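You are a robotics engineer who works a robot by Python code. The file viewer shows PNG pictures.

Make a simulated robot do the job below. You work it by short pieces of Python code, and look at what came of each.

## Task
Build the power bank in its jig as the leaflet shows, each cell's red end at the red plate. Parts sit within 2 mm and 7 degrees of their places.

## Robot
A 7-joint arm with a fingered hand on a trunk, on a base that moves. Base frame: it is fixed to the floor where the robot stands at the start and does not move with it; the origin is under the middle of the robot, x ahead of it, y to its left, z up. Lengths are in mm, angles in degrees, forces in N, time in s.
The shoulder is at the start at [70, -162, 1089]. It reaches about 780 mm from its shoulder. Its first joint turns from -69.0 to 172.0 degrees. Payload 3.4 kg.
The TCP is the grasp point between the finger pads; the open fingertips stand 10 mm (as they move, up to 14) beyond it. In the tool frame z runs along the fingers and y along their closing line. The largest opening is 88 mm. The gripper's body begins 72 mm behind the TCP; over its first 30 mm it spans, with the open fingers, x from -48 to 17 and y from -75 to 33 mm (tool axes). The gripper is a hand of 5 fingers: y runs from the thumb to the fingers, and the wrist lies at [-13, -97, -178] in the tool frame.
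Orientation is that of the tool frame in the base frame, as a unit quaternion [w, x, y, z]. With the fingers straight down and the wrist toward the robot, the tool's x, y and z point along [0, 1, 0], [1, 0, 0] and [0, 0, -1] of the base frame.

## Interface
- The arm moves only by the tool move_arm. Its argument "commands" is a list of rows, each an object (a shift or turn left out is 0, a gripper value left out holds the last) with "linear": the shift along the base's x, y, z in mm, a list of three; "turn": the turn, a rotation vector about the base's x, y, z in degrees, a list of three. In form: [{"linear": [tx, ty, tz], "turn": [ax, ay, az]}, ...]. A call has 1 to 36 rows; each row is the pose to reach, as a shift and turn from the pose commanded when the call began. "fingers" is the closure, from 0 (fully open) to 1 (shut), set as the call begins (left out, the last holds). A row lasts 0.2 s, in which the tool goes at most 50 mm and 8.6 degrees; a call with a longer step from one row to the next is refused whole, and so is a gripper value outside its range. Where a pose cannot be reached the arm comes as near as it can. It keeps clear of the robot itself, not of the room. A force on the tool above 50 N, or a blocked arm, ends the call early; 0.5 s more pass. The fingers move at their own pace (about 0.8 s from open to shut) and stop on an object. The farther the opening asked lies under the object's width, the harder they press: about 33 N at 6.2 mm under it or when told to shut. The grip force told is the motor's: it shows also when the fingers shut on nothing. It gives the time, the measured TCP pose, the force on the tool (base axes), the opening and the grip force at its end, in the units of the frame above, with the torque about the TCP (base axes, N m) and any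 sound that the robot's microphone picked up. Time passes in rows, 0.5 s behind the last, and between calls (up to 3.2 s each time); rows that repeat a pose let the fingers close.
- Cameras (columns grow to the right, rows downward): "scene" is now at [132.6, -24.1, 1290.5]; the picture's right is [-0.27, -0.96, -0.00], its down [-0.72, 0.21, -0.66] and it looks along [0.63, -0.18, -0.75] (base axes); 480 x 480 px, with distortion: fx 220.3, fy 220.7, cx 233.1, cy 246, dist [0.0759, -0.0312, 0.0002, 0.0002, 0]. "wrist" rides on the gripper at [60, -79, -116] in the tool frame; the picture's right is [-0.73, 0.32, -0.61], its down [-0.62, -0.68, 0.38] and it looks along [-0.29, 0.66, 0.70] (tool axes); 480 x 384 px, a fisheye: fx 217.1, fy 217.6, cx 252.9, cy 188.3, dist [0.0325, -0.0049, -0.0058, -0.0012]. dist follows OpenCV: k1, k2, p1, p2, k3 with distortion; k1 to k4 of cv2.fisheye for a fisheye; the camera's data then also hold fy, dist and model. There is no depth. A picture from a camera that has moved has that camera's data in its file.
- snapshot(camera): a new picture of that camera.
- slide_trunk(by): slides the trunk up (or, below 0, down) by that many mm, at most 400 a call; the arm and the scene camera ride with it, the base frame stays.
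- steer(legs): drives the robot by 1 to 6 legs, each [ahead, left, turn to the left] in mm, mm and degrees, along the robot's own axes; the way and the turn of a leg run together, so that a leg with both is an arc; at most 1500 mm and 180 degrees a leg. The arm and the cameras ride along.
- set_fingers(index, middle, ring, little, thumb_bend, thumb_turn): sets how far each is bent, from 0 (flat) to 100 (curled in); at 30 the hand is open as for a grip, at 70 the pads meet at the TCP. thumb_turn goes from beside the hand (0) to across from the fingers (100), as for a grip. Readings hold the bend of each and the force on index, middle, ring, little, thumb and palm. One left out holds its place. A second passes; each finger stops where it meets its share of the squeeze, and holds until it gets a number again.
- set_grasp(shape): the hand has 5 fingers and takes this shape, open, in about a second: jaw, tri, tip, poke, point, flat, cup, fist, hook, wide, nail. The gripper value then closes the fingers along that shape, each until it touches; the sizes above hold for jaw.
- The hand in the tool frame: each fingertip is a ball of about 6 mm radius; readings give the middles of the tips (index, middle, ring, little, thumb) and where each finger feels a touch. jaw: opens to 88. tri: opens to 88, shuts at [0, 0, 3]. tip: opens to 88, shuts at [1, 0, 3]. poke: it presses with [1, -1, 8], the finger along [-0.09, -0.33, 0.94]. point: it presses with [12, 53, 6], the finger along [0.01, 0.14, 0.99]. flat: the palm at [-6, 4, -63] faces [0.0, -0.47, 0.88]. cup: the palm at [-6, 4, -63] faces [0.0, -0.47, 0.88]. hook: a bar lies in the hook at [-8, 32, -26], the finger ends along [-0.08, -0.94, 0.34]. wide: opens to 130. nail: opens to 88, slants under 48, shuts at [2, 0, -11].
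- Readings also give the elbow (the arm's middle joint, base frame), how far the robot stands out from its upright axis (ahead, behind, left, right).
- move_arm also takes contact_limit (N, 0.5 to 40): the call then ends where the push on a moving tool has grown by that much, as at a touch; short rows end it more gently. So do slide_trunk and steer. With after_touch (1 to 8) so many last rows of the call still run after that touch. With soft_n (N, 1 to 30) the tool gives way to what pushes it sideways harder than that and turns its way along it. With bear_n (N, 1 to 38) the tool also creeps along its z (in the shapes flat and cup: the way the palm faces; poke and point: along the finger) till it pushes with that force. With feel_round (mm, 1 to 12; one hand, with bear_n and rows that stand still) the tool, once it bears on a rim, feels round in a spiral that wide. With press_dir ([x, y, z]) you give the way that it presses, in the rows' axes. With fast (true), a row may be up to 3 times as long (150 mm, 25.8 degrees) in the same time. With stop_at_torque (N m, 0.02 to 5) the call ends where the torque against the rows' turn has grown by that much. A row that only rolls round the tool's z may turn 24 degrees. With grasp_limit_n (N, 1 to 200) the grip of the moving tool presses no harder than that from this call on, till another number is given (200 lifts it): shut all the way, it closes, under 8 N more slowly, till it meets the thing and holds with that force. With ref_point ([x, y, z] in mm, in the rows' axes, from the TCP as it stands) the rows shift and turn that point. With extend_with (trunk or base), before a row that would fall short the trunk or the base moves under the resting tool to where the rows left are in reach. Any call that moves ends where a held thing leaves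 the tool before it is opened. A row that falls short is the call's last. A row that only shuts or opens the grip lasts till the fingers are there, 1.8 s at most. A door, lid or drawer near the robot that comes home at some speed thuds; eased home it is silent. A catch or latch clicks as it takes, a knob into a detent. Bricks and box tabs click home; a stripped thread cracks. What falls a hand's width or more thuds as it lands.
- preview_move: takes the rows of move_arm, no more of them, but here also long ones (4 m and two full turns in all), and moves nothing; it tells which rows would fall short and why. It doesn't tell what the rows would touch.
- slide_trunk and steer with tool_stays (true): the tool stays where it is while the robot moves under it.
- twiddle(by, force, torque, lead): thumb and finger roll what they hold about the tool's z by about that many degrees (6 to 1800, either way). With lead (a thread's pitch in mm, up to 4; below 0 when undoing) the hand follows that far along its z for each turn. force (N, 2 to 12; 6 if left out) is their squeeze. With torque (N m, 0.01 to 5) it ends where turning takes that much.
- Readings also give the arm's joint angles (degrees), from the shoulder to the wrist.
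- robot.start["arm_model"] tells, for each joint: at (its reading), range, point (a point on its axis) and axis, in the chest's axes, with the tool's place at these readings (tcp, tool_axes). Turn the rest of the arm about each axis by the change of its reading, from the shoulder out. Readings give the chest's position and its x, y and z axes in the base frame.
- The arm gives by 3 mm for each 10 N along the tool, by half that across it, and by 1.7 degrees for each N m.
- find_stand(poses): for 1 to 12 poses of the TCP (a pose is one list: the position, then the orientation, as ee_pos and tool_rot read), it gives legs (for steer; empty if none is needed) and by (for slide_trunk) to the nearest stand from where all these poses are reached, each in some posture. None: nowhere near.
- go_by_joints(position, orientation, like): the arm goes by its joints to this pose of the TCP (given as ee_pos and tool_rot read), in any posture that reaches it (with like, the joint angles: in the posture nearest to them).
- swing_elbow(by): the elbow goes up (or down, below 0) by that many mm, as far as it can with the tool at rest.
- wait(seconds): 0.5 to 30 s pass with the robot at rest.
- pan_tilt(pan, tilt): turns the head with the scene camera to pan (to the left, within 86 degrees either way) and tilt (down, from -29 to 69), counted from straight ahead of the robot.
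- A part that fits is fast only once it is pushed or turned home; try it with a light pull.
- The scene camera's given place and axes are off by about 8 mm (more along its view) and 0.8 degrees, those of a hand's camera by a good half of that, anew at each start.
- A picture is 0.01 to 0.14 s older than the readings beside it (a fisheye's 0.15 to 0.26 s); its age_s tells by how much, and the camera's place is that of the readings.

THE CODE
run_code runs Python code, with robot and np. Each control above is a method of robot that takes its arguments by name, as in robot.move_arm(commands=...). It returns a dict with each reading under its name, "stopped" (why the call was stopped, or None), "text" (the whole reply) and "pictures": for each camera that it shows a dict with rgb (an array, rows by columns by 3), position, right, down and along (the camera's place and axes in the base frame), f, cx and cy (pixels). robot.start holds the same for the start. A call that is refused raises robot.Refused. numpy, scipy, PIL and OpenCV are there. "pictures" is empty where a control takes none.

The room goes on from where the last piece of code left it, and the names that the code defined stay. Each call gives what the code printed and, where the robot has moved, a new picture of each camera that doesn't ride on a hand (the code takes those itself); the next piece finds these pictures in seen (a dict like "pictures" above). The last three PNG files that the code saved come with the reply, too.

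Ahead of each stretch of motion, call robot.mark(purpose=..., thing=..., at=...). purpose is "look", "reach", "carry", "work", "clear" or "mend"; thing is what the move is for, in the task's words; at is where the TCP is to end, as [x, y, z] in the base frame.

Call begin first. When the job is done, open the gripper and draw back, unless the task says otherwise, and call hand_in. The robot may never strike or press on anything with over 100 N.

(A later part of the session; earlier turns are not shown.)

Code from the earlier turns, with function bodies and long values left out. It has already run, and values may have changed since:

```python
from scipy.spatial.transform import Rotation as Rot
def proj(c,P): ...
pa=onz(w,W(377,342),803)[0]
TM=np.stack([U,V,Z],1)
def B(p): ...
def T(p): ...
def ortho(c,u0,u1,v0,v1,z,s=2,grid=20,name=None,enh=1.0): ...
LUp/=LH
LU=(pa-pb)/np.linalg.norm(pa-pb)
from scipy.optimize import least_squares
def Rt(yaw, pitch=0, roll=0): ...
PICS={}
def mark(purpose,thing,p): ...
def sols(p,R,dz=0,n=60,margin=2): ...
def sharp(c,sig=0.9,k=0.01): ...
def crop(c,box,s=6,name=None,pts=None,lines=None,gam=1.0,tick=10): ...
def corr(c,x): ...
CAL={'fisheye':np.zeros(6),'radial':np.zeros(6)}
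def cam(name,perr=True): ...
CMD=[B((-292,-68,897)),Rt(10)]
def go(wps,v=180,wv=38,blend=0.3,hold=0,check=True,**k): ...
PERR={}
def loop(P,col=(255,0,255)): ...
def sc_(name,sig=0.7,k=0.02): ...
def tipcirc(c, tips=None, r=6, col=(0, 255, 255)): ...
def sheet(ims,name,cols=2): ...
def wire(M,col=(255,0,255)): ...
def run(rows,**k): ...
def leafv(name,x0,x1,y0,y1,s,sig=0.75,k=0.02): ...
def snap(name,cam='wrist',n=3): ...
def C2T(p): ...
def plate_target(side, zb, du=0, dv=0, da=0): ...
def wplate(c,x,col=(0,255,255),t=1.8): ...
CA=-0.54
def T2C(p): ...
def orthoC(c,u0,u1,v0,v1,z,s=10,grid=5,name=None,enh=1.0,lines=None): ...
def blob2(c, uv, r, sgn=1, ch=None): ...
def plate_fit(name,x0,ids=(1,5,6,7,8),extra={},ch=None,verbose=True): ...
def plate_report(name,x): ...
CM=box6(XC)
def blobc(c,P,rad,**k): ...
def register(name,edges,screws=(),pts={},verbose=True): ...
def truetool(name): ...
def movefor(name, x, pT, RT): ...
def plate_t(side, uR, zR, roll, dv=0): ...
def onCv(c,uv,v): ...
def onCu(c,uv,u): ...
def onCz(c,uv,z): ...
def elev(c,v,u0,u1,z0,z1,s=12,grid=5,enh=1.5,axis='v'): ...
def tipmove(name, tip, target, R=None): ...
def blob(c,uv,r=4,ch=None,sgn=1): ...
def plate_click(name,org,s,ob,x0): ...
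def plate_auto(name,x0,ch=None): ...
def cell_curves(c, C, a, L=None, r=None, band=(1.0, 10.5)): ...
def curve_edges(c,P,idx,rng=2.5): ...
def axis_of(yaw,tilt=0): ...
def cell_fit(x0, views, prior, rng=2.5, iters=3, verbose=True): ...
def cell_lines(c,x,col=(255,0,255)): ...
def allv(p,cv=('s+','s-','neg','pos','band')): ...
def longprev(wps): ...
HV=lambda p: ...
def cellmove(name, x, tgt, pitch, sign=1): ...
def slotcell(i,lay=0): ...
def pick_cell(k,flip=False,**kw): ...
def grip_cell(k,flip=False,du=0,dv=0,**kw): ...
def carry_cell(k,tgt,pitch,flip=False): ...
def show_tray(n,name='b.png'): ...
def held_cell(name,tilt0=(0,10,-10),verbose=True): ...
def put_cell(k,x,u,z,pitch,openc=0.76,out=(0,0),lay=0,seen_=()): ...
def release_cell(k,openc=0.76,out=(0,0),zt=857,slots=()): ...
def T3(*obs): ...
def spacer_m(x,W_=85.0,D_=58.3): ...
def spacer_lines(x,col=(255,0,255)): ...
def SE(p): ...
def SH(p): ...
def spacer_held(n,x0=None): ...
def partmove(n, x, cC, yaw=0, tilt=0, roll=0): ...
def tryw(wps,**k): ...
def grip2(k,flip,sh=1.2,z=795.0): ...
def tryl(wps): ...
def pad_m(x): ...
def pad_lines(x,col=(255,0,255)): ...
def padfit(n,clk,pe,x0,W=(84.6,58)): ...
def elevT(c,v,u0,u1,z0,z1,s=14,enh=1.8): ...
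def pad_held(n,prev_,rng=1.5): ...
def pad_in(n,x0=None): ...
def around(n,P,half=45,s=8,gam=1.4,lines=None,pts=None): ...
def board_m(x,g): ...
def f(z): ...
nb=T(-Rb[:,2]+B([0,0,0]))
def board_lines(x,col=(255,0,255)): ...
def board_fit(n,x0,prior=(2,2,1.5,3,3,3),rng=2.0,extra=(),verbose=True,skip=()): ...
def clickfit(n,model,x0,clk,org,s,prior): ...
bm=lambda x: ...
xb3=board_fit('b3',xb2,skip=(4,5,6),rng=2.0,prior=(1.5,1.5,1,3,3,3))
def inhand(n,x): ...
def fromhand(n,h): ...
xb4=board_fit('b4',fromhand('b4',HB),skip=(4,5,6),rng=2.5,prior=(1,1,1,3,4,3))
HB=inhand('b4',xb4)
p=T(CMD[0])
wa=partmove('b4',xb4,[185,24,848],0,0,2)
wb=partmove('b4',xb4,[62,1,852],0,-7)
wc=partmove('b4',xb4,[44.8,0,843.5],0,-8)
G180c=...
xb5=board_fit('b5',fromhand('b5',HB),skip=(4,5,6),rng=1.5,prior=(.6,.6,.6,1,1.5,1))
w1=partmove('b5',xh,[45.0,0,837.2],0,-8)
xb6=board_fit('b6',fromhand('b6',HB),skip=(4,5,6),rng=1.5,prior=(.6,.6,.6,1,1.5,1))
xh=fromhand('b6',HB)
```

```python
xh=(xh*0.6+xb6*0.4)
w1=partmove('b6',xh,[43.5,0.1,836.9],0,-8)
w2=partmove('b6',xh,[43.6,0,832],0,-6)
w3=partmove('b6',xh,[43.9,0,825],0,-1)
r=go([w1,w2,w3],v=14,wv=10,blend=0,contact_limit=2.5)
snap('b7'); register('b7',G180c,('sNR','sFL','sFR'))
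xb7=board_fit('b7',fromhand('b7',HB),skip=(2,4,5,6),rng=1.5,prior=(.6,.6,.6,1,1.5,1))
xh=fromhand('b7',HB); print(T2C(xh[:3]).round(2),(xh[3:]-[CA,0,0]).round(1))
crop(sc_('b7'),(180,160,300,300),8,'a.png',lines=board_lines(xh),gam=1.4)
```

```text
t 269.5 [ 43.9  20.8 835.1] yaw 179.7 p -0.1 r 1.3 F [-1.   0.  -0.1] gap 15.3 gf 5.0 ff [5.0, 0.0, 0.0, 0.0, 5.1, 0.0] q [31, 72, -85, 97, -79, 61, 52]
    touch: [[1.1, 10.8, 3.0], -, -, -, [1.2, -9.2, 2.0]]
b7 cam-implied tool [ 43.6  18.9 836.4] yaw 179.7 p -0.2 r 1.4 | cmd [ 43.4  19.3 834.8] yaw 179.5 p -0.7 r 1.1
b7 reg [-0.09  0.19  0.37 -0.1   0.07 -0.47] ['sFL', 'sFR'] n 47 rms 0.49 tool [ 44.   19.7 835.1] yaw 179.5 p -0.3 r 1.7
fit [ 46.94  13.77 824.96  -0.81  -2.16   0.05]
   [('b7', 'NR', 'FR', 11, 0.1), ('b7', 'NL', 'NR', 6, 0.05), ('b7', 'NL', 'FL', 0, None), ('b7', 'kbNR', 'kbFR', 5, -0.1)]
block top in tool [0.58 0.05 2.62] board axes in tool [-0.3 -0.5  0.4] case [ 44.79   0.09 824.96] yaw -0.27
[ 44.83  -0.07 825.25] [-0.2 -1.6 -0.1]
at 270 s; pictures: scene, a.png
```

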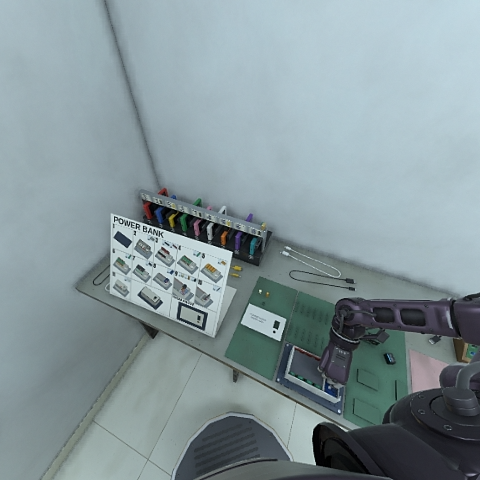

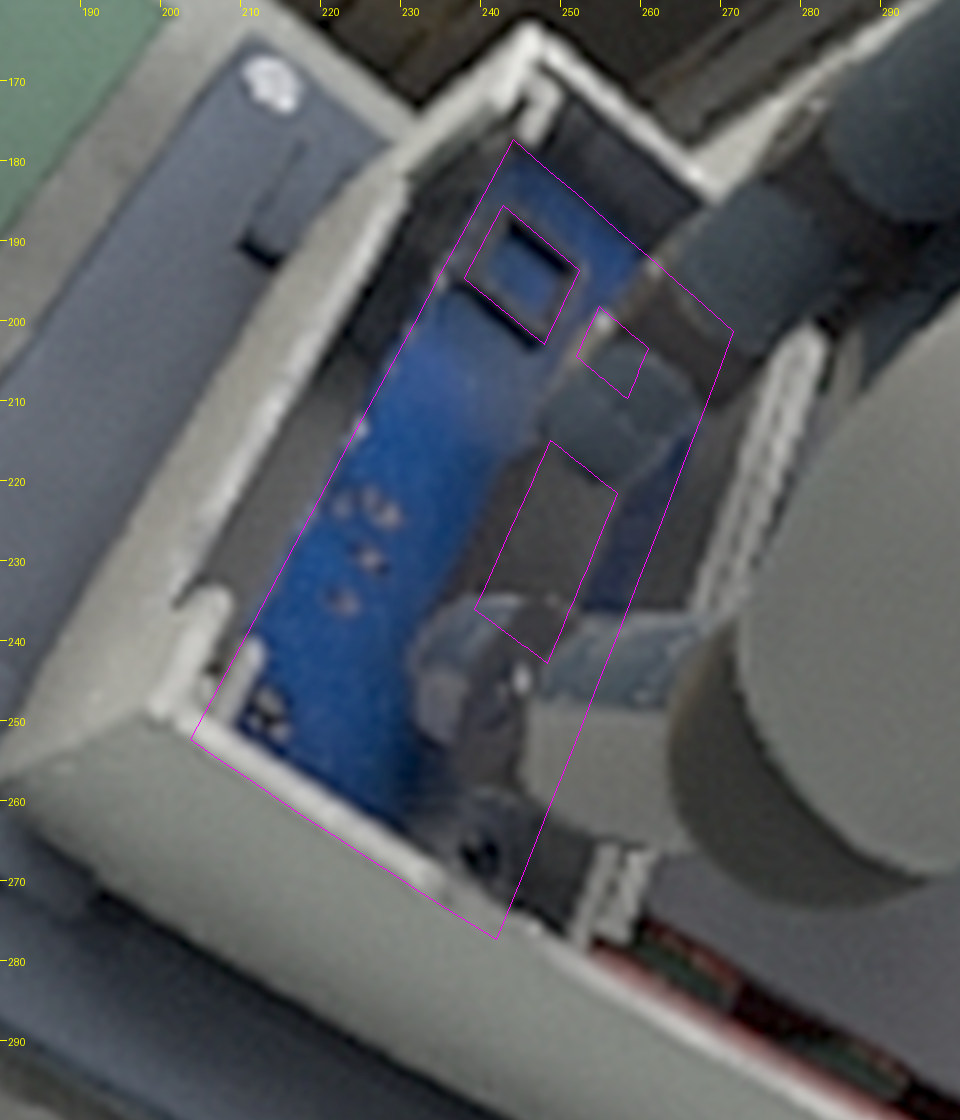

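```python
xh=(xh*0.6+xb7*0.4)
w1=partmove('b7',xh,[44.1,0,824],0,-1)
w2=partmove('b7',xh,[44.1,0,817.2],0,-0.3)
mark('carry','board',w2[0])
r=go([w1,w2],v=10,wv=10,blend=0,contact_limit=3)
snap('b8'); register('b8',G180c,('sNR','sFL','sFR'))
xb8=board_fit('b8',fromhand('b8',HB),skip=(2,3,4,5,6),rng=1.5,prior=(.6,.6,.6,1,1.5,1))
xh=fromhand('b8',HB); print(T2C(xh[:3]).round(2),(xh[3:]-[CA,0,0]).round(1))
crop(sc_('b8'),(180,150,300,290),8,'a.png',lines=board_lines(xh)+wire(CM,(0,255,255)),gam=1.4)
```

```text
t 271.2 [ 43.7  19.5 828.6] yaw 179.7 p -0.3 r 0.1 F [ 1.8  1.2 -1.7] gap 15.2 gf 5.0 ff [4.4, 0.0, 0.0, 0.0, 5.1, 0.0] q [30, 72, -85, 95, -78, 60, 49]
    touch: [[1.3, 9.4, 2.8], -, -, -, [1.2, -8.3, 3.0]]
    heard: snap
    stopped in row 5: the force on the tool changed by as much as was asked; the commanded pose now lies on the row's line, as far along as the tool got
    cmd [ 42.9  19.3 828.9] yaw 179.7 p -0.6 r -0.2
b8 cam-implied tool [ 41.7  19.7 827.8] yaw 179.6 p -0.3 r 0.0 | cmd [ 42.9  19.3 828.9] yaw 179.7 p -0.6 r -0.2
b8 reg [-0.4  -0.09 -0.25  0.01 -0.01 -0.08] ['sFL', 'sFR'] n 49 rms 0.35 tool [ 43.2  19.8 828.2] yaw 179.6 p -0.3 r 0.1
fit [ 46.32  13.84 817.58  -0.17  -0.6    0.14]
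   [('b8', 'NR', 'FR', 12, 0.12), ('b8', 'NL', 'NR', 6, -0.01), ('b8', 'kbNR', 'kbFR', 5, -0.29)]
block top in tool [0.99 0.1  3.08] board axes in tool [ 0.2 -0.5  0.5] case [ 44.17   0.16 817.58] yaw 0.37
[ 43.75   0.02 818.34] [-0.  -0.  -0.1]
at 271 s; pictures: scene, a.png
```

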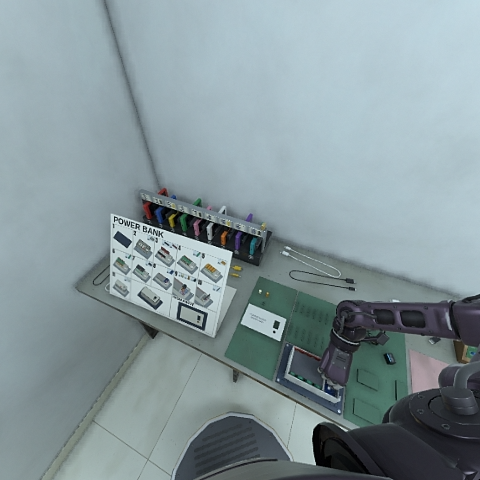

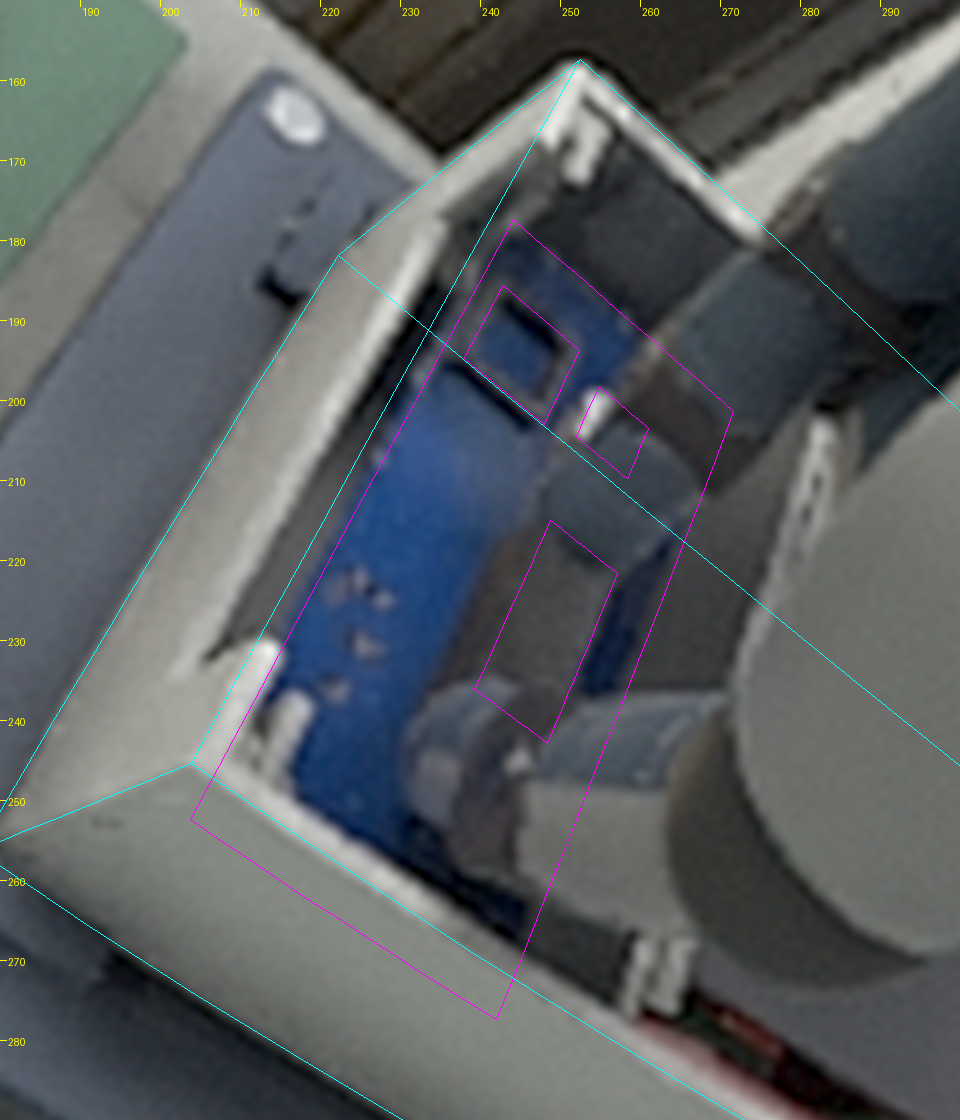

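```python
p=T(CMD[0]); mark('clear','board',p+[0,0,34])
r=run([{}],fingers=0.76)
r=go([(p+[0,0,12],None,50),(p+[0,0,34],None,90)],blend=0.1)
snap('b9'); register('b9',G180c,('sNR','sFL','sFR'))
xB=np.r_[C2T([44.0,0,817.8]),CA,0,0]
crop(sc_('b9'),(170,160,280,300),7,'a.png',lines=board_lines(xB),gam=1.4)
def vis(P,excl=()):
    out=[]
    for n,c in PICS.items():
        if 'tips' not in c or n in ('s2','s3','s4','s0'): continue
        cc=cam(n); uv=proj(cc,B(np.array(P,float)))[0]; d=B(P)-cc['position']
        if 12<uv[0]<468 and 12<uv[1]<372 and d@cc['along']>0: out.append((round(float(np.linalg.norm(d))),n,uv.round().astype(int).tolist()))
    return sorted(out)[:16]
print(vis((-202,205,795))); print(vis((197,150,795))); print(vis((137,184,795)))
```

```text
t 272.4 [ 42.8  20.1 829.2] yaw 179.7 p -0.3 r 0.1 F [ 0.3 -0.3 -0.4] gap 20.0 gf 0.1 ff [0.0, 0.0, 0.0, 0.0, 0.0, 0.1] q [30, 72, -85, 95, -78, 60, 49]
    mean force: [-0.03, -0.51, -0.11]
t 273.4 [ 42.7  18.3 863. ] yaw 179.7 p -0.3 r 0.1 F [-0.1 -0.6 -0.1] gap 20.1 gf 0.1 ff [0.0, 0.1, 0.0, 0.0, 0.0, 0.0] q [32, 77, -84, 103, -78, 62, 52]
b9 cam-implied tool [ 43.1  16.9 863.2] yaw 179.7 p -0.3 r 0.2 | cmd [ 42.9  19.3 862.9] yaw 179.7 p -0.6 r -0.2
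b9 reg [-2.51  2.25  2.36  0.04  0.   -0.07] ['sFL', 'sFR'] n 49 rms 0.39 tool [ 42.6  18.7 859. ] yaw 179.7 p -0.3 r 0.2
[(183, 'r2', [238, 191]), (203, 'r1', [221, 203]), (277, 'gA', [338, 180]), (288, 'gF', [286, 122]), (291, 'pA', [319, 189]), (297, 'pF', [270, 136]), (303, 'r12', [114, 73]), (305, 'r11', [113, 73]), (309, 'c2', [272, 97]), (310, 'c3', [272, 97]), (316, 'r9', [122, 80]), (318, 'r10', [108, 91]), (328, 'r8', [145, 79]), (330, 'r3', [149, 76]), (336, 'c7', [174, 27]), (337, 'c1', [246, 117])]
[(111, 'pd2', [107, 292]), (111, 'pd4', [110, 290]), (111, 'pd7', [101, 288]), (112, 'pd3', [106, 292]), (112, 'pd5', [109, 290]), (112, 'pd8', [104, 285]), (114, 'pd6', [106, 295]), (137, 'pd9', [99, 283]), (143, 'pd1', [104, 291]), (163, 'b3', [210, 369]), (164, 'b2', [210, 370]), (173, 'k3', [253, 334]), (174, 'k2', [253, 335]), (176, 'b4', [194, 364]), (179, 'b1', [199, 362]), (196, 'k1', [230, 325])]
[(119, 'gH', [162, 340]), (148, 'pH', [149, 330]), (152, 'k2', [204, 258]), (152, 'k3', [205, 256]), (179, 'k1', [188, 256]), (188, 'pD', [257, 370]), (200, 'b6', [28, 353]), (200, 'b9', [16, 345]), (204, 'b5', [28, 351]), (213, 'k4', [177, 265]), (251, 'gG', [292, 154]), (265, 'pG', [274, 168]), (266, 'gB', [257, 79]), (280, 'pB', [243, 94]), (290, 'sp2', [369, 307]), (302, 'sp1', [350, 311])]
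at 273 s; pictures: scene, a.png
```

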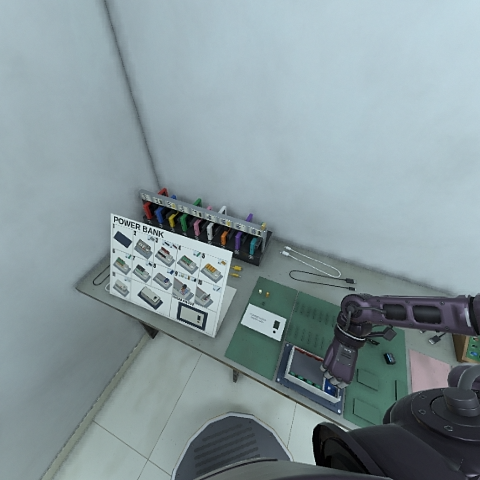

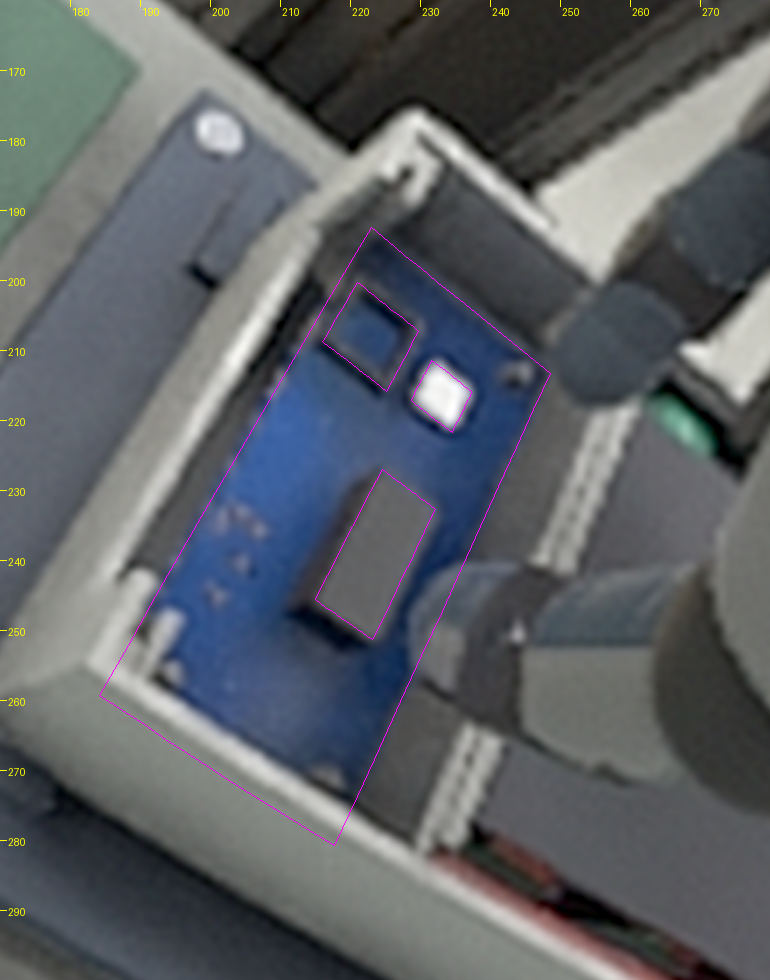

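```python
sheet([around('r2',(-202,205,793),28,10),around('r1',(-202,205,793),28,10),around('gF',(-202,205,793),20,14),around('gA',(-202,205,793),20,14),around('pF',(-202,205,793),20,14),around('c2',(-202,205,793),20,14)],'a.png',3)
sheet([around(n,(197,150,792),h,560/2/h) for n,h in (('pd2',42),('pd1',35),('k2',35),('b4',28),('sp1',25),('k1',30))],'b.png',3)
sheet([leafv('l2',-170,-90,85,172,9),leafv('l2',-95,-15,85,172,9)],'c.png')
```

```text
at 273 s; pictures: a.png, b.png, c.png
```

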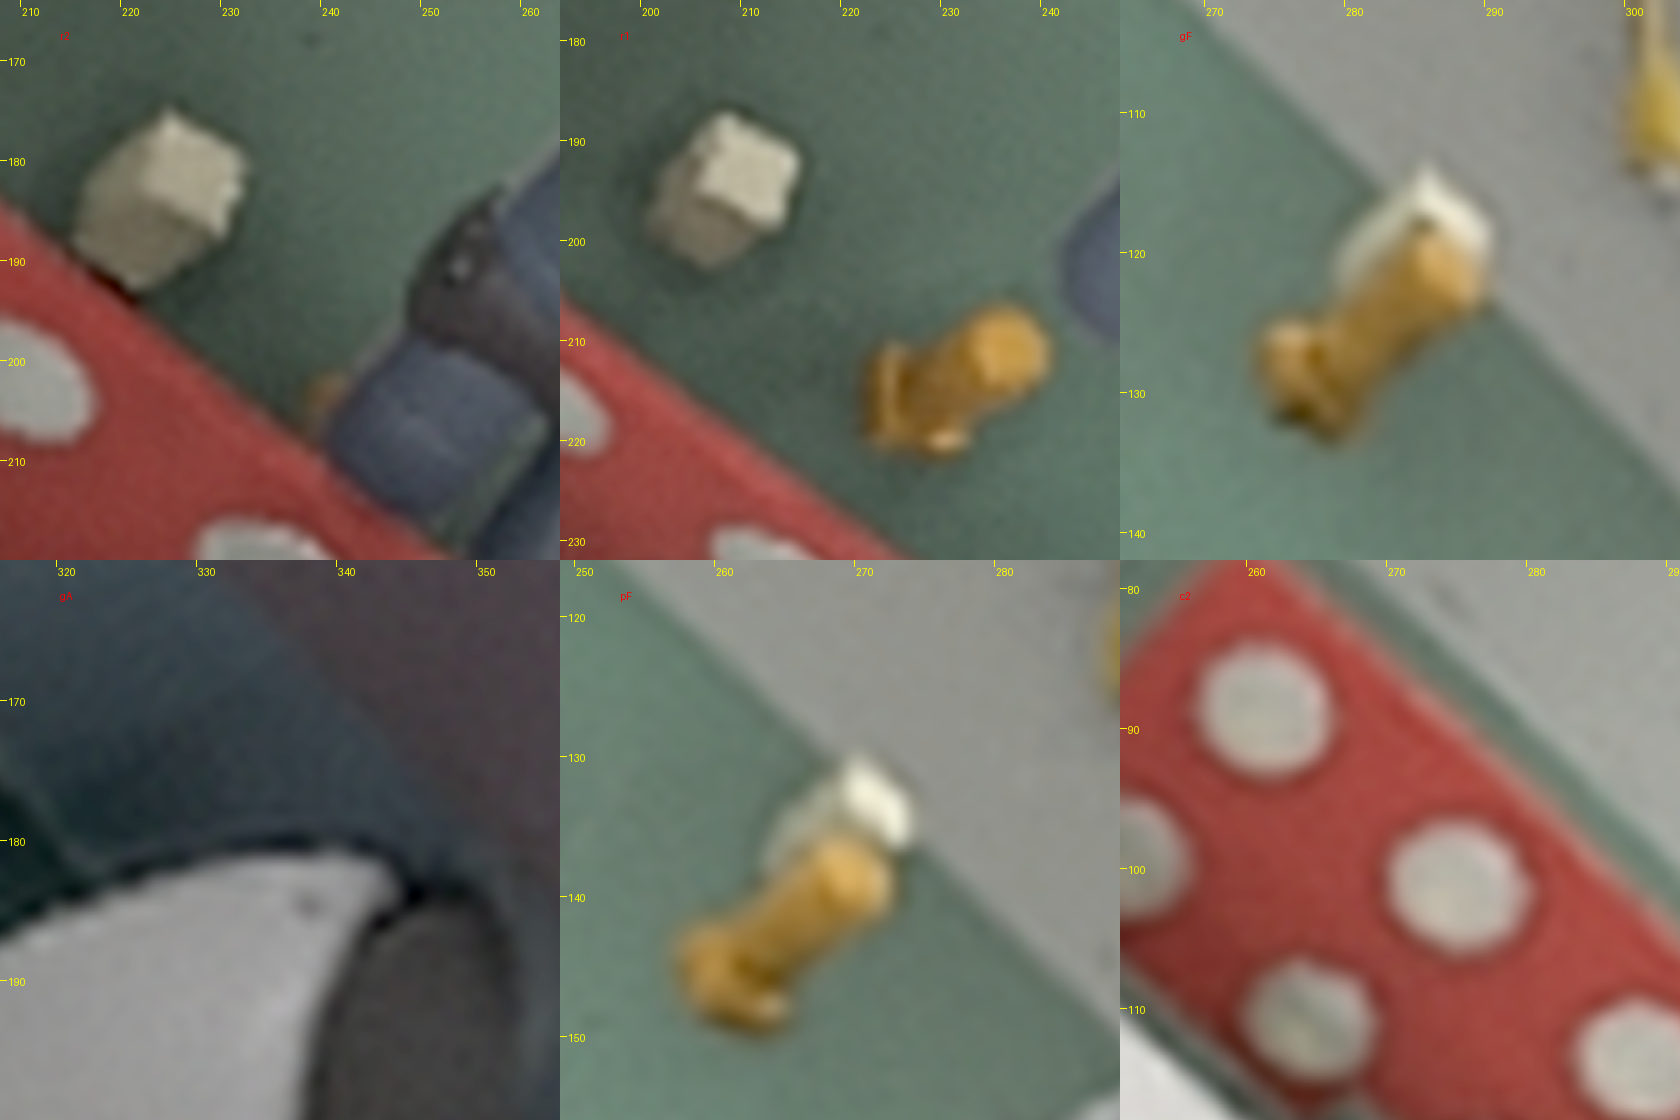

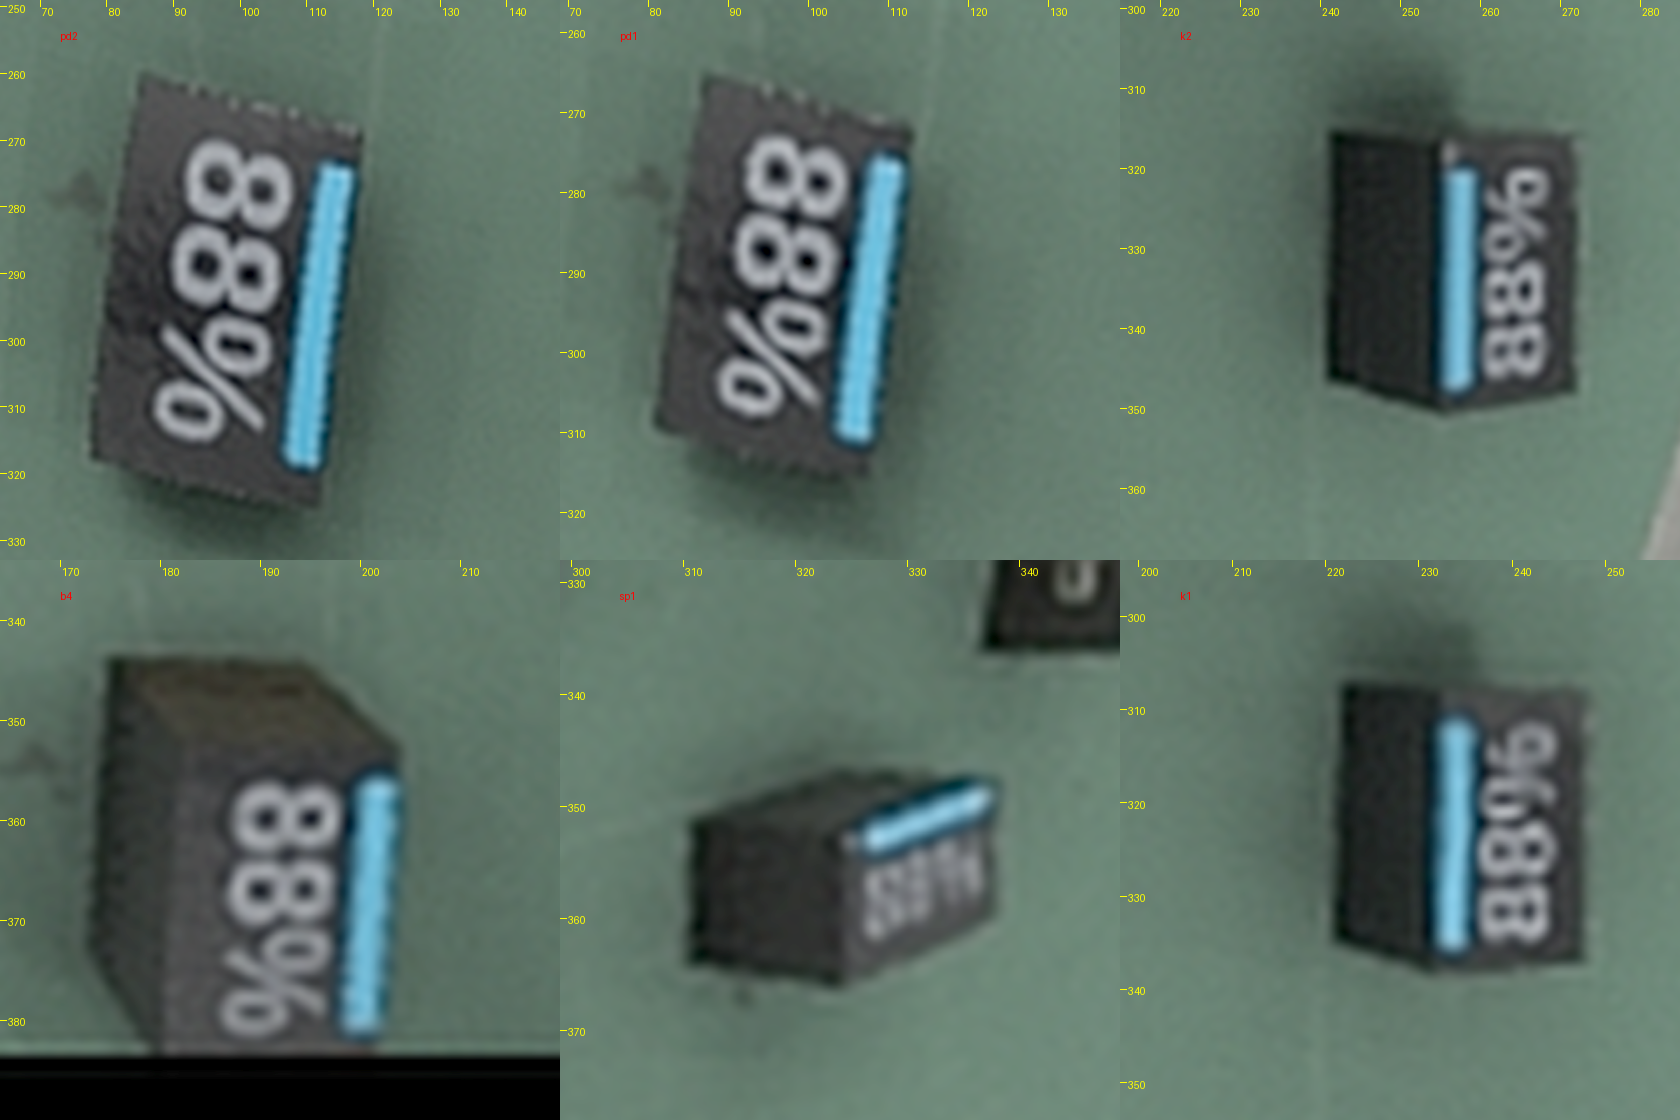

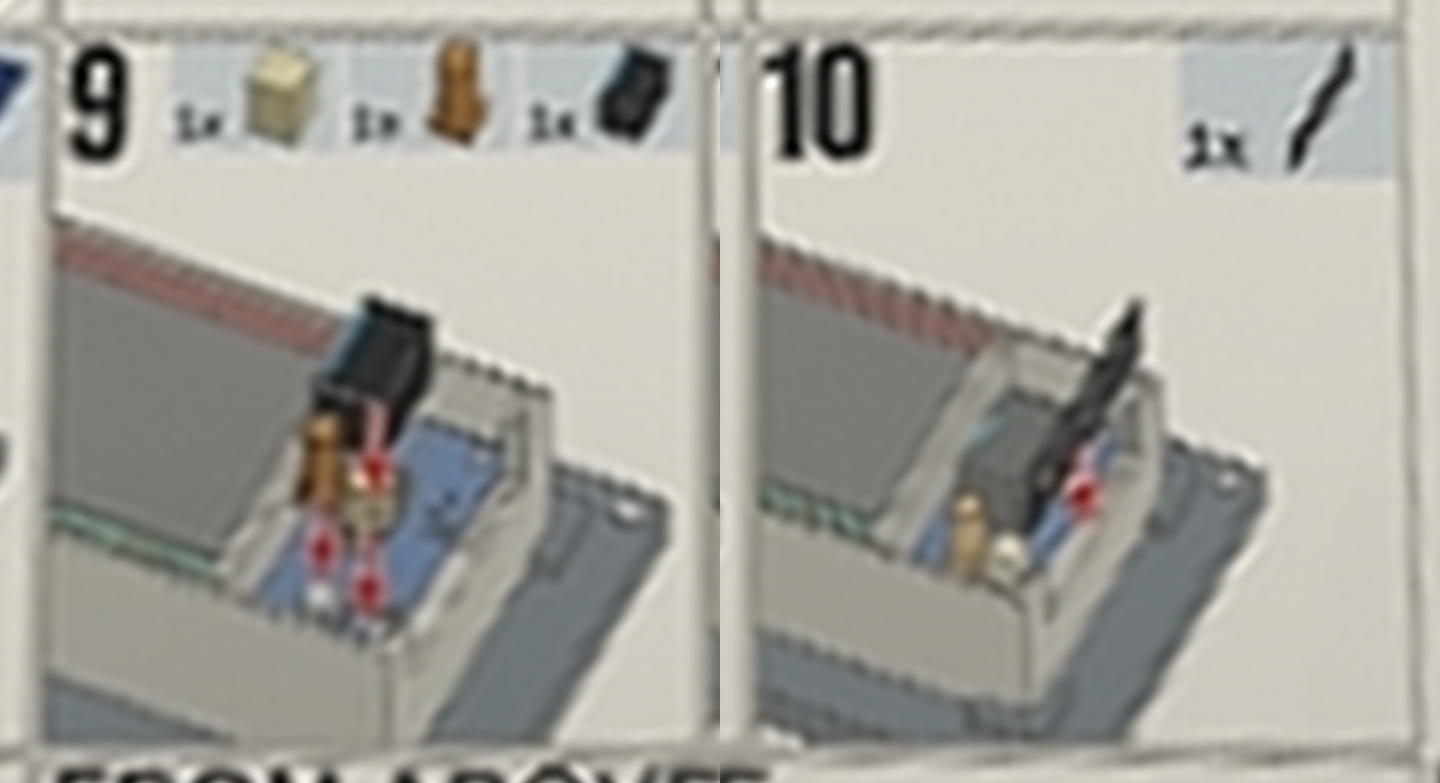

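```python
S4=dict(NL=(-1,-1),NR=(1,-1),FR=(1,1),FL=(-1,1))
def blk_m(x,d):
    # x: top centre + ZYX angles; d: w,l,h
    R=Rot.from_euler('ZYX',x[3:6],degrees=True).as_matrix(); o={'t':x[:3].copy(),'b':x[:3]+R@[0,0,-d[2]]}
    for n,(a,b) in S4.items(): o[n]=x[:3]+R@[a*d[0]/2,b*d[1]/2,0]; o['b'+n]=x[:3]+R@[a*d[0]/2,b*d[1]/2,-d[2]]
    return o
def blk_lines(x,d,col=(255,0,255)):
    M=blk_m(x,d); return loop([M[k] for k in S4],col)+loop([M['b'+k] for k in S4],col)+[(M[k],M['b'+k],col) for k in S4]
def org(n,P,half):
    uv=proj(cam(n),B(np.array(P,float)))[0]; return np.array([int(uv[0]-half),int(uv[1]-half)],float)
def multifit(model,z0,obs,prior):
    V=list(obs); n0=len(z0)
    def f(z):
        M=model(z[:n0]); r=[(z[:n0]-z0)/np.array(prior)]
        for i,n in enumerate(V):
            e=z[n0+6*i:n0+6+6*i]; c=corr(PICS[n],CAL['fisheye']+e+PERR.get(n,np.zeros(6))); r+=[e[:3]/0.9,e[3:]/0.15]
            for k,q in obs[n].items(): r.append((proj(c,B(M[k]))[0]-q)/0.4)
        return np.concatenate(r)
    o=least_squares(f,np.r_[z0,np.zeros(6*len(V))],loss='soft_l1'); print(o.x[:n0].round(2),'rms',np.sqrt(np.mean(o.fun**2)).round(2)); return o.x[:n0]
cl={'pd2':(42,dict(NL=(362,130),NR=(139,70),FR=(90,458),FL=(320,507))),'pd1':(35,dict(NL=(353,127),NR=(143,72),FR=(93,426),FL=(308,482))),
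'k2':(35,dict(FL=(321,140),FR=(455,134),NR=(457,391),NL=(324,415),bFL=(208,129),bNL=(206,381))),'b4':(28,dict(NL=(400,185),NR=(183,183),bNR=(107,98),bNL=(302,100),bFR=(87,385))),
'sp1':(25,dict(NL=(285,273),NR=(284,428),FR=(437,355),FL=(435,218),bNL=(130,261),bNR=(127,404))),'k1':(30,dict(FL=(320,126),FR=(470,132),NR=(466,401),NL=(314,412),bFL=(221,123),bNL=(213,381)))}
obs={n:{k:org(n,(197,150,792),h)+np.array(q)/(280/h) for k,q in d.items()} for n,(h,d) in cl.items()}
z=multifit(lambda z:blk_m(np.r_[z[:4],0,0],z[4:7]),np.r_[199,152,801,22,15,25,18.],obs,[9,9,9,9,5,5,5]); xD=np.r_[z[:4],0,0]; DD=z[4:7]
xL=np.r_[-215.5,207,795.5,10,0,0]; DL=np.r_[8,8,12.]
for n in ('r2','r1'): print(n,{k:((proj(cam(n),B(v))[0]-org(n,(-202,205,793),28))*10).round().tolist() for k,v in blk_m(xL,DL).items()})
for n in ('r1','gF','pF'): print(n,org(n,(-202,205,793),28 if n=='r1' else 20))
```

```text
[200.5  152.96 801.39  22.91  15.64  25.58  18.52] rms 0.56
r2 {'t': [189.0, 153.0], 'b': [118.0, 210.0], 'NL': [136.0, 166.0], 'bNL': [67.0, 224.0], 'NR': [216.0, 214.0], 'bNR': [144.0, 269.0], 'FR': [240.0, 141.0], 'bFR': [168.0, 197.0], 'FL': [162.0, 92.0], 'bFL': [93.0, 152.0]}
r1 {'t': [190.0, 169.0], 'b': [134.0, 215.0], 'NL': [140.0, 183.0], 'bNL': [85.0, 229.0], 'NR': [214.0, 225.0], 'bNR': [157.0, 269.0], 'FR': [239.0, 155.0], 'bFR': [181.0, 201.0], 'FL': [167.0, 114.0], 'bFL': [111.0, 162.0]}
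r1 [192. 176.]
gF [264. 102.]
pF [249. 116.]
at 273 s; pictures: none, as the robot has not moved
```

```python
o2=org('r2',(-202,205,793),28); o1=org('r1',(-202,205,793),28); oG=org('gF',(-202,205,793),20); oP=org('pF',(-202,205,793),20)
obs={'r2':{k:o2+np.array(q)/10 for k,q in dict(FL=(170,108),FR=(248,160),NR=(226,238),NL=(143,182),bNL=(72,240),bNR=(135,292),bFL=(90,180)).items()},
'r1':{k:o1+np.array(q)/10 for k,q in dict(FL=(165,110),FR=(242,157),NR=(220,228),NL=(137,182),bNL=(83,226),bNR=(148,270),bFL=(100,165)).items()},
'pF':{'t':oP+np.array([877-560,803-560])/14},'gF':{'t':oG+np.array([1452-1120,212])/14}}
z=multifit(lambda z:blk_m(np.r_[z[:4],0,0],[z[4],z[4],z[5]]),np.r_[-215.5,207,795.5,10,8,12.],obs,[9,9,9,20,5,5]); xL=np.r_[z[:4],0,0]; DL=np.r_[z[4],z[4],z[5]]
def but_m(x,d):
    # x: top centre; d: post dia, height, base width, base height
    R=Rot.from_euler('ZYX',x[3:6],degrees=True).as_matrix(); o={'t':x[:3].copy(),'b':x[:3]+R@[0,0,-d[1]],'m':x[:3]+R@[0,0,d[3]-d[1]]}
    for n,(a,b) in S4.items(): o[n]=x[:3]+R@[a*d[2]/2,b*d[2]/2,d[3]-d[1]]; o['b'+n]=x[:3]+R@[a*d[2]/2,b*d[2]/2,-d[1]]
    return o
def but_lines(x,d,col=(255,0,255)):
    M=but_m(x,d); R=Rot.from_euler('ZYX',x[3:6],degrees=True).as_matrix(); C=[R@[d[0]/2*np.cos(t),d[0]/2*np.sin(t),0] for t in np.linspace(0,2*np.pi,13)[:-1]]
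    return loop([M[k] for k in S4],col)+loop([M['b'+k] for k in S4],col)+[(M[k],M['b'+k],col) for k in S4]+loop([M['t']+c for c in C],col)+loop([M['m']+c for c in C],col)
obs={'r1':{'t':o1+np.array([447,350])/10},'pF':{'t':oP+np.array([852-560,877-560])/14},'gF':{'t':oG+np.array([1450-1120,268])/14}}
z=multifit(lambda z:{'t':z},np.r_[-188,204,803.],obs,[9,9,9])
DU=np.r_[7.0,z[2]-782.8,9,4]
for a in (45,):
    xU=np.r_[z,a,0,0]
    sheet([around('r2',(-202,205,793),28,10,lines=blk_lines(xL,DL)+but_lines(xU,DU)),around('r1',(-202,205,793),28,10,lines=blk_lines(xL,DL)+but_lines(xU,DU)),around('gF',(-202,205,793),20,14,lines=but_lines(xU,DU)),around('pF',(-202,205,793),20,14,lines=but_lines(xU,DU))],'a.png',2)
ortho(sc_('r1'),-225,-170,190,225,786,s=18,grid=5,enh=1.4,name='b.png')
```

```text
[-214.67  205.99  795.33    8.67    8.09   13.29] rms 0.73
[-187.25  203.75  801.52] rms 0.49
at 273 s; pictures: a.png, b.png
```

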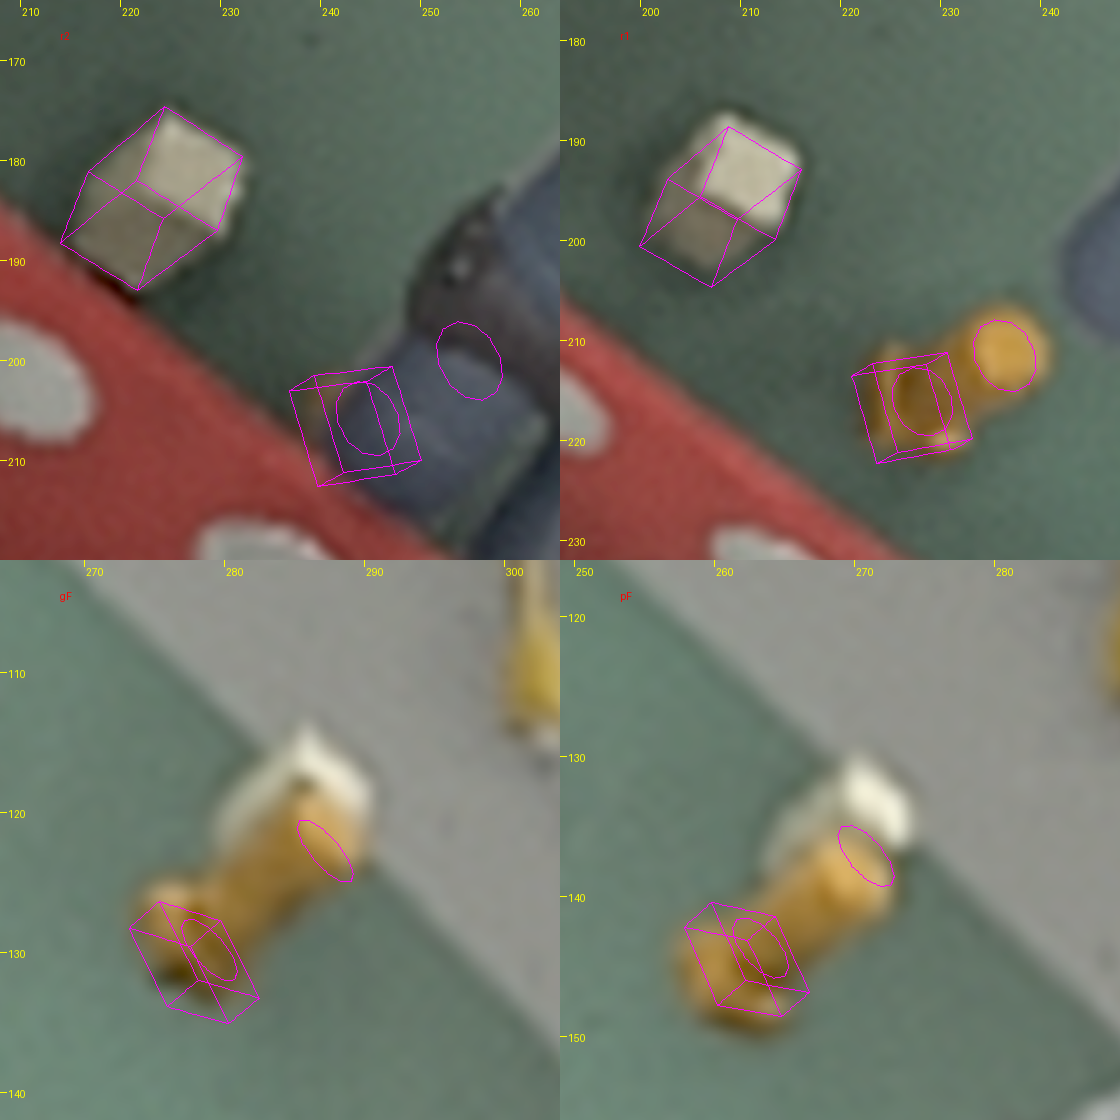

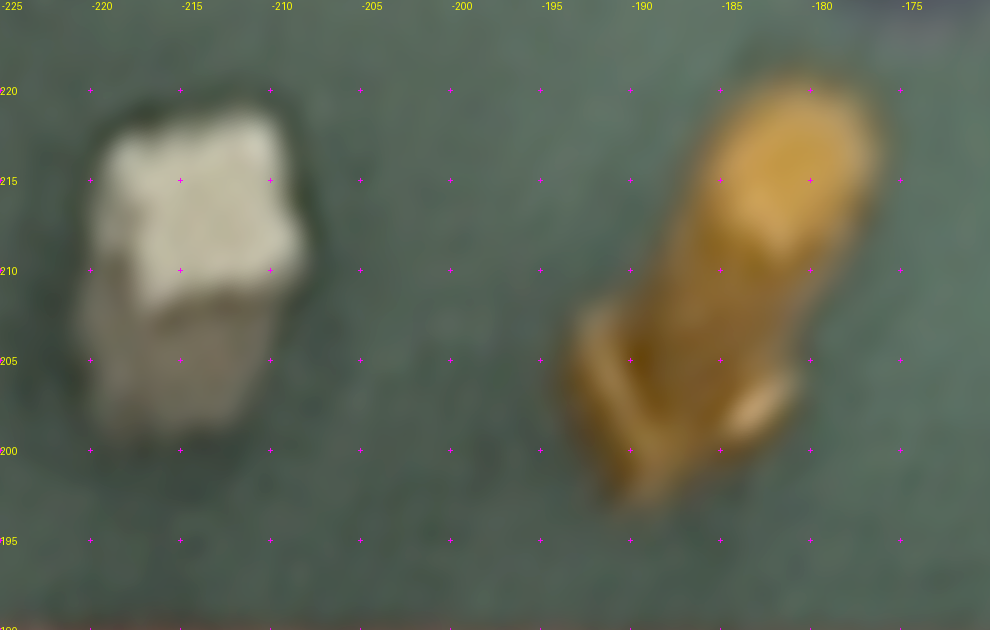

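```python
for x,y in ((-5,0),(-5,272),(-410,0),(-410,272)): print('leaflet',T(pa+x*LU+y*LUp).round())
s5=snap('s5','scene')
ortho(sharp(s5,0.7,0.03),-520,100,-60,520,783,s=1.8,grid=40,enh=1.2,name='a.png')
crop(sc_('r1'),(100,0,480,260),3,'b.png')
L0=xL[:3]; F0=C2T([53.1,-20.6,830.3])
for yw in (189,9,99):
    print(yw,tryl([((-100,130,868),Rt((180+yw)/2)),(L0+[0,0,30],Rt(yw)),(L0+[0,0,1],Rt(yw)),(L0+[0,0,60],Rt(yw)),((-100,130,868),Rt((270+yw)/2)),(F0+[0,0,25],Rt(269.5)),(F0,Rt(269.5))]))
    print('   ',sols(L0,Rt(yw),n=40)[:4])
print(sols(F0,Rt(269.5),n=40))
```

```text
leaflet [-296.  -16.  803.]
leaflet [-296.  103. 1048.]
leaflet [-701.  -27.  803.]
leaflet [-701.   91. 1048.]
189 would fall short: row 2, 3, 4, 5 (row 2: joint 3, 6 at its end (1 is at the shoulder); short by 61.0 mm and 2.0 degrees; another posture of the arm reaches the last pose; with extend_with the robot lo
    none
9 every row is in reach
    [[72, 26, -144, 74, -153, 44, -40], [63, 33, -124, 74, 23, -49, 125], [53, 37, -104, 74, -162, 53, -68], [52, 37, -102, 74, 18, -54, 111]]
99 every row is in reach
    [[66, 30, -145, 43, 29, 34, 56], [64, 32, -138, 43, -160, -33, -119], [61, 34, -127, 43, 4, 32, 68], [53, 37, -102, 43, -28, 34, 83]]
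[[67, 50, -145, 116, -123, 70, 38], [67, 50, -145, 116, 57, -70, -142]]
at 273 s; pictures: scene, a.png, b.png
```

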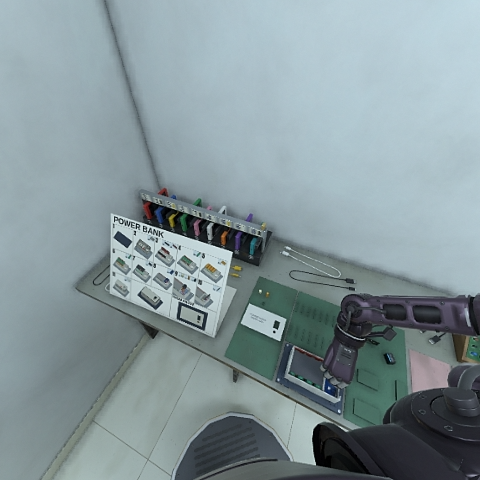

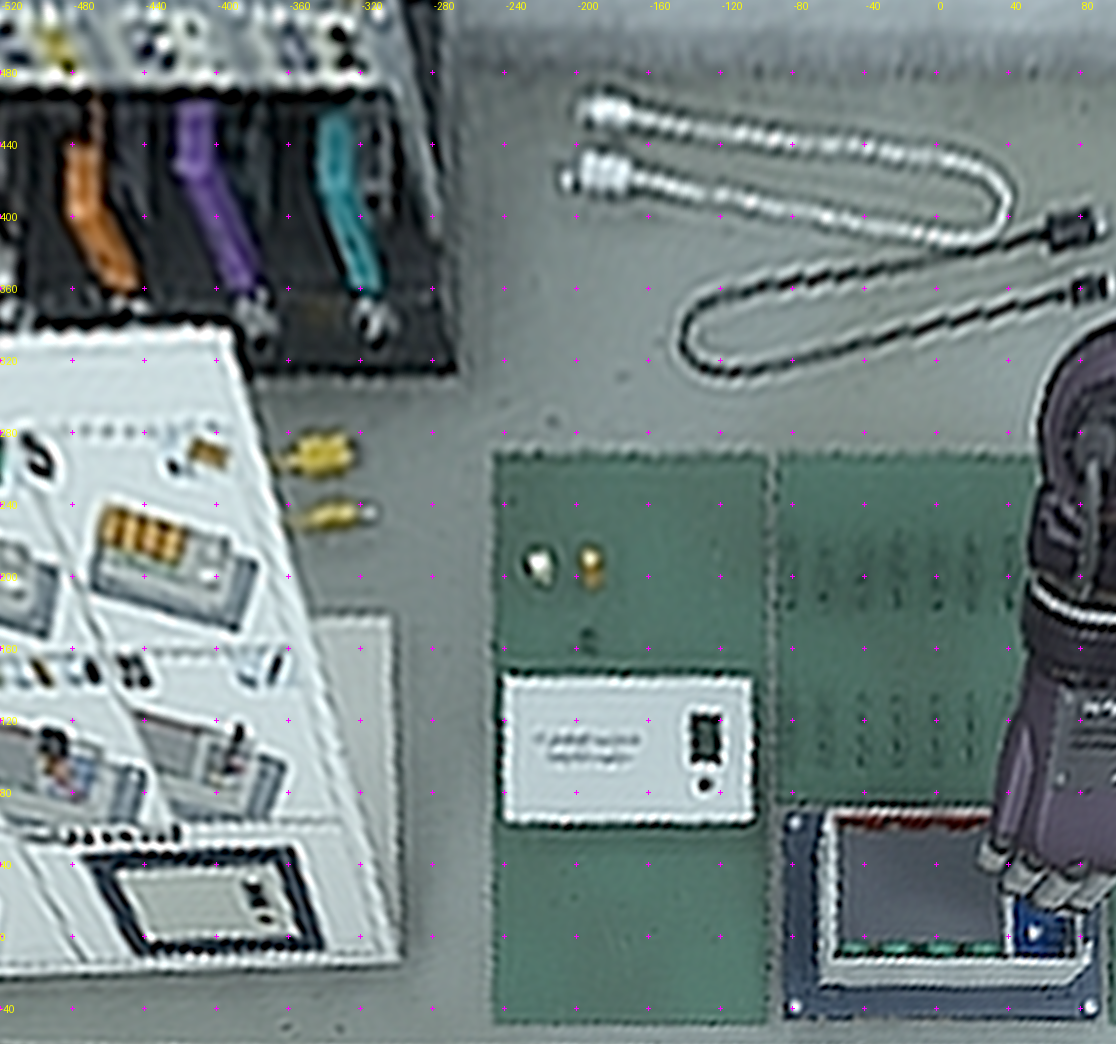

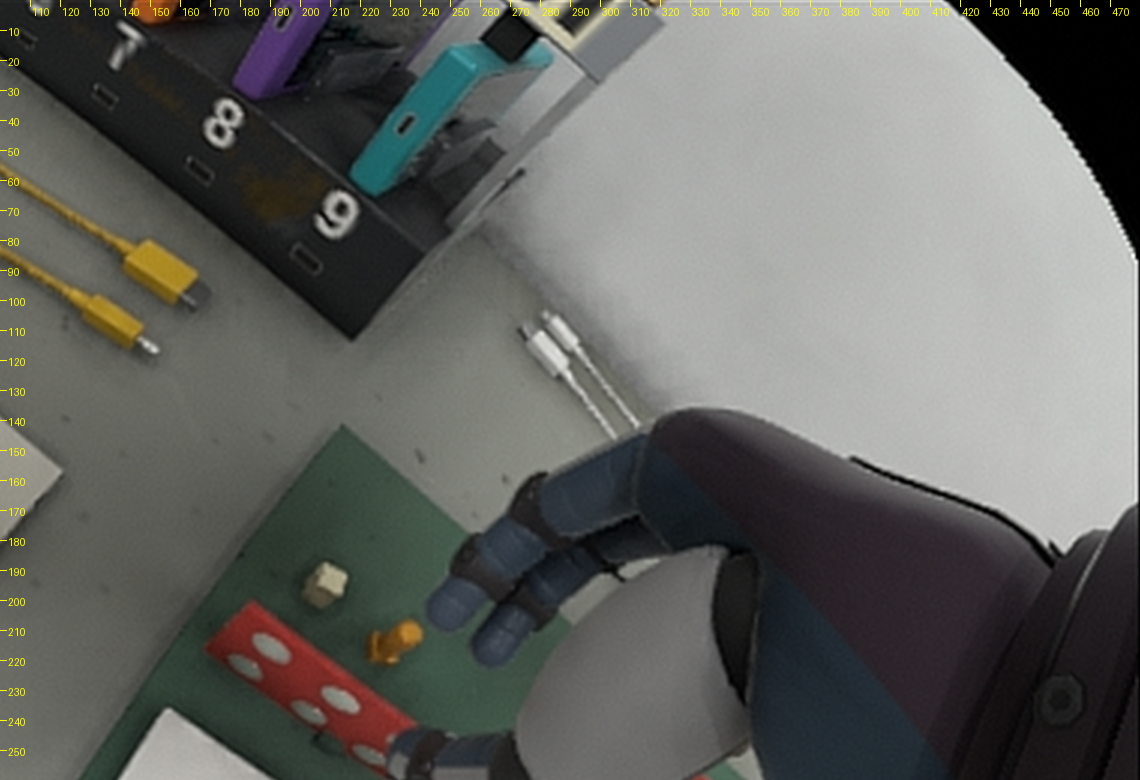

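```python
Rl=Rt(105,5)
print(tryl([((-100,130,868),Rt(140,3)),(L0+[0,0,30],Rl),(L0+[0,0,0],Rl),(L0+[0,0,60],Rl),((-100,130,868),Rt(190,5)),(F0+[0,0,25],Rt(275.5,5)),(F0,Rt(275.5,5)),(F0,Rt(280,5)),(F0,Rt(268,0))]))
print(sols(F0,Rt(275.5,5),n=40))
mark('reach','LED cube',L0+[0,0,1])
r=go([((-70,110,868),Rt(145,2)),(L0+[8,-6,48],Rl),(L0+[-1,0,22],None,70)],v=190,wv=40,blend=0.3,hold=1,fingers=0.86)
print(r['fingertips'])
snap('e1')
around('e1',L0+[10,0,0],40,12,lines=blk_lines(xL,DL)+but_lines(np.r_[xU[:3],27,0,0],DU)+tipcirc(cam('e1'),r=4.7)).save('a.png')
```

```text
every row is in reach
[[66, 53, -145, 120, 47, -70, -144], [66, 53, -145, 120, -133, 70, 36], [66, -21, 145, 120, -22, -26, -10], [66, -21, 145, 120, 158, 26, 170]]
t 276.7 [-215.1  206.5  816.4] yaw 105.1 p 5.2 r 0.3 F [ 0.5 -1.2  0.7] gap 10.4 gf 0.0 ff [0.1, 0.0, 0.1, 0.0, 0.0, 0.0] q [46, 38, -74, 49, -71, 46, 103]
[[0.9, 12.6, 4.2], [-7.0, -2.4, -40.4], [-20.6, -6.4, -47.6], [-29.6, -7.2, -52.5], [0.3, -12.5, 2.8]]
e1 cam-implied tool [-217.   206.5  815.6] yaw 105.0 p 5.2 r 0.5 | cmd [-215.7  206.   817.3] yaw 105.0 p 5.0 r -0.0
at 277 s; pictures: scene, a.png
```

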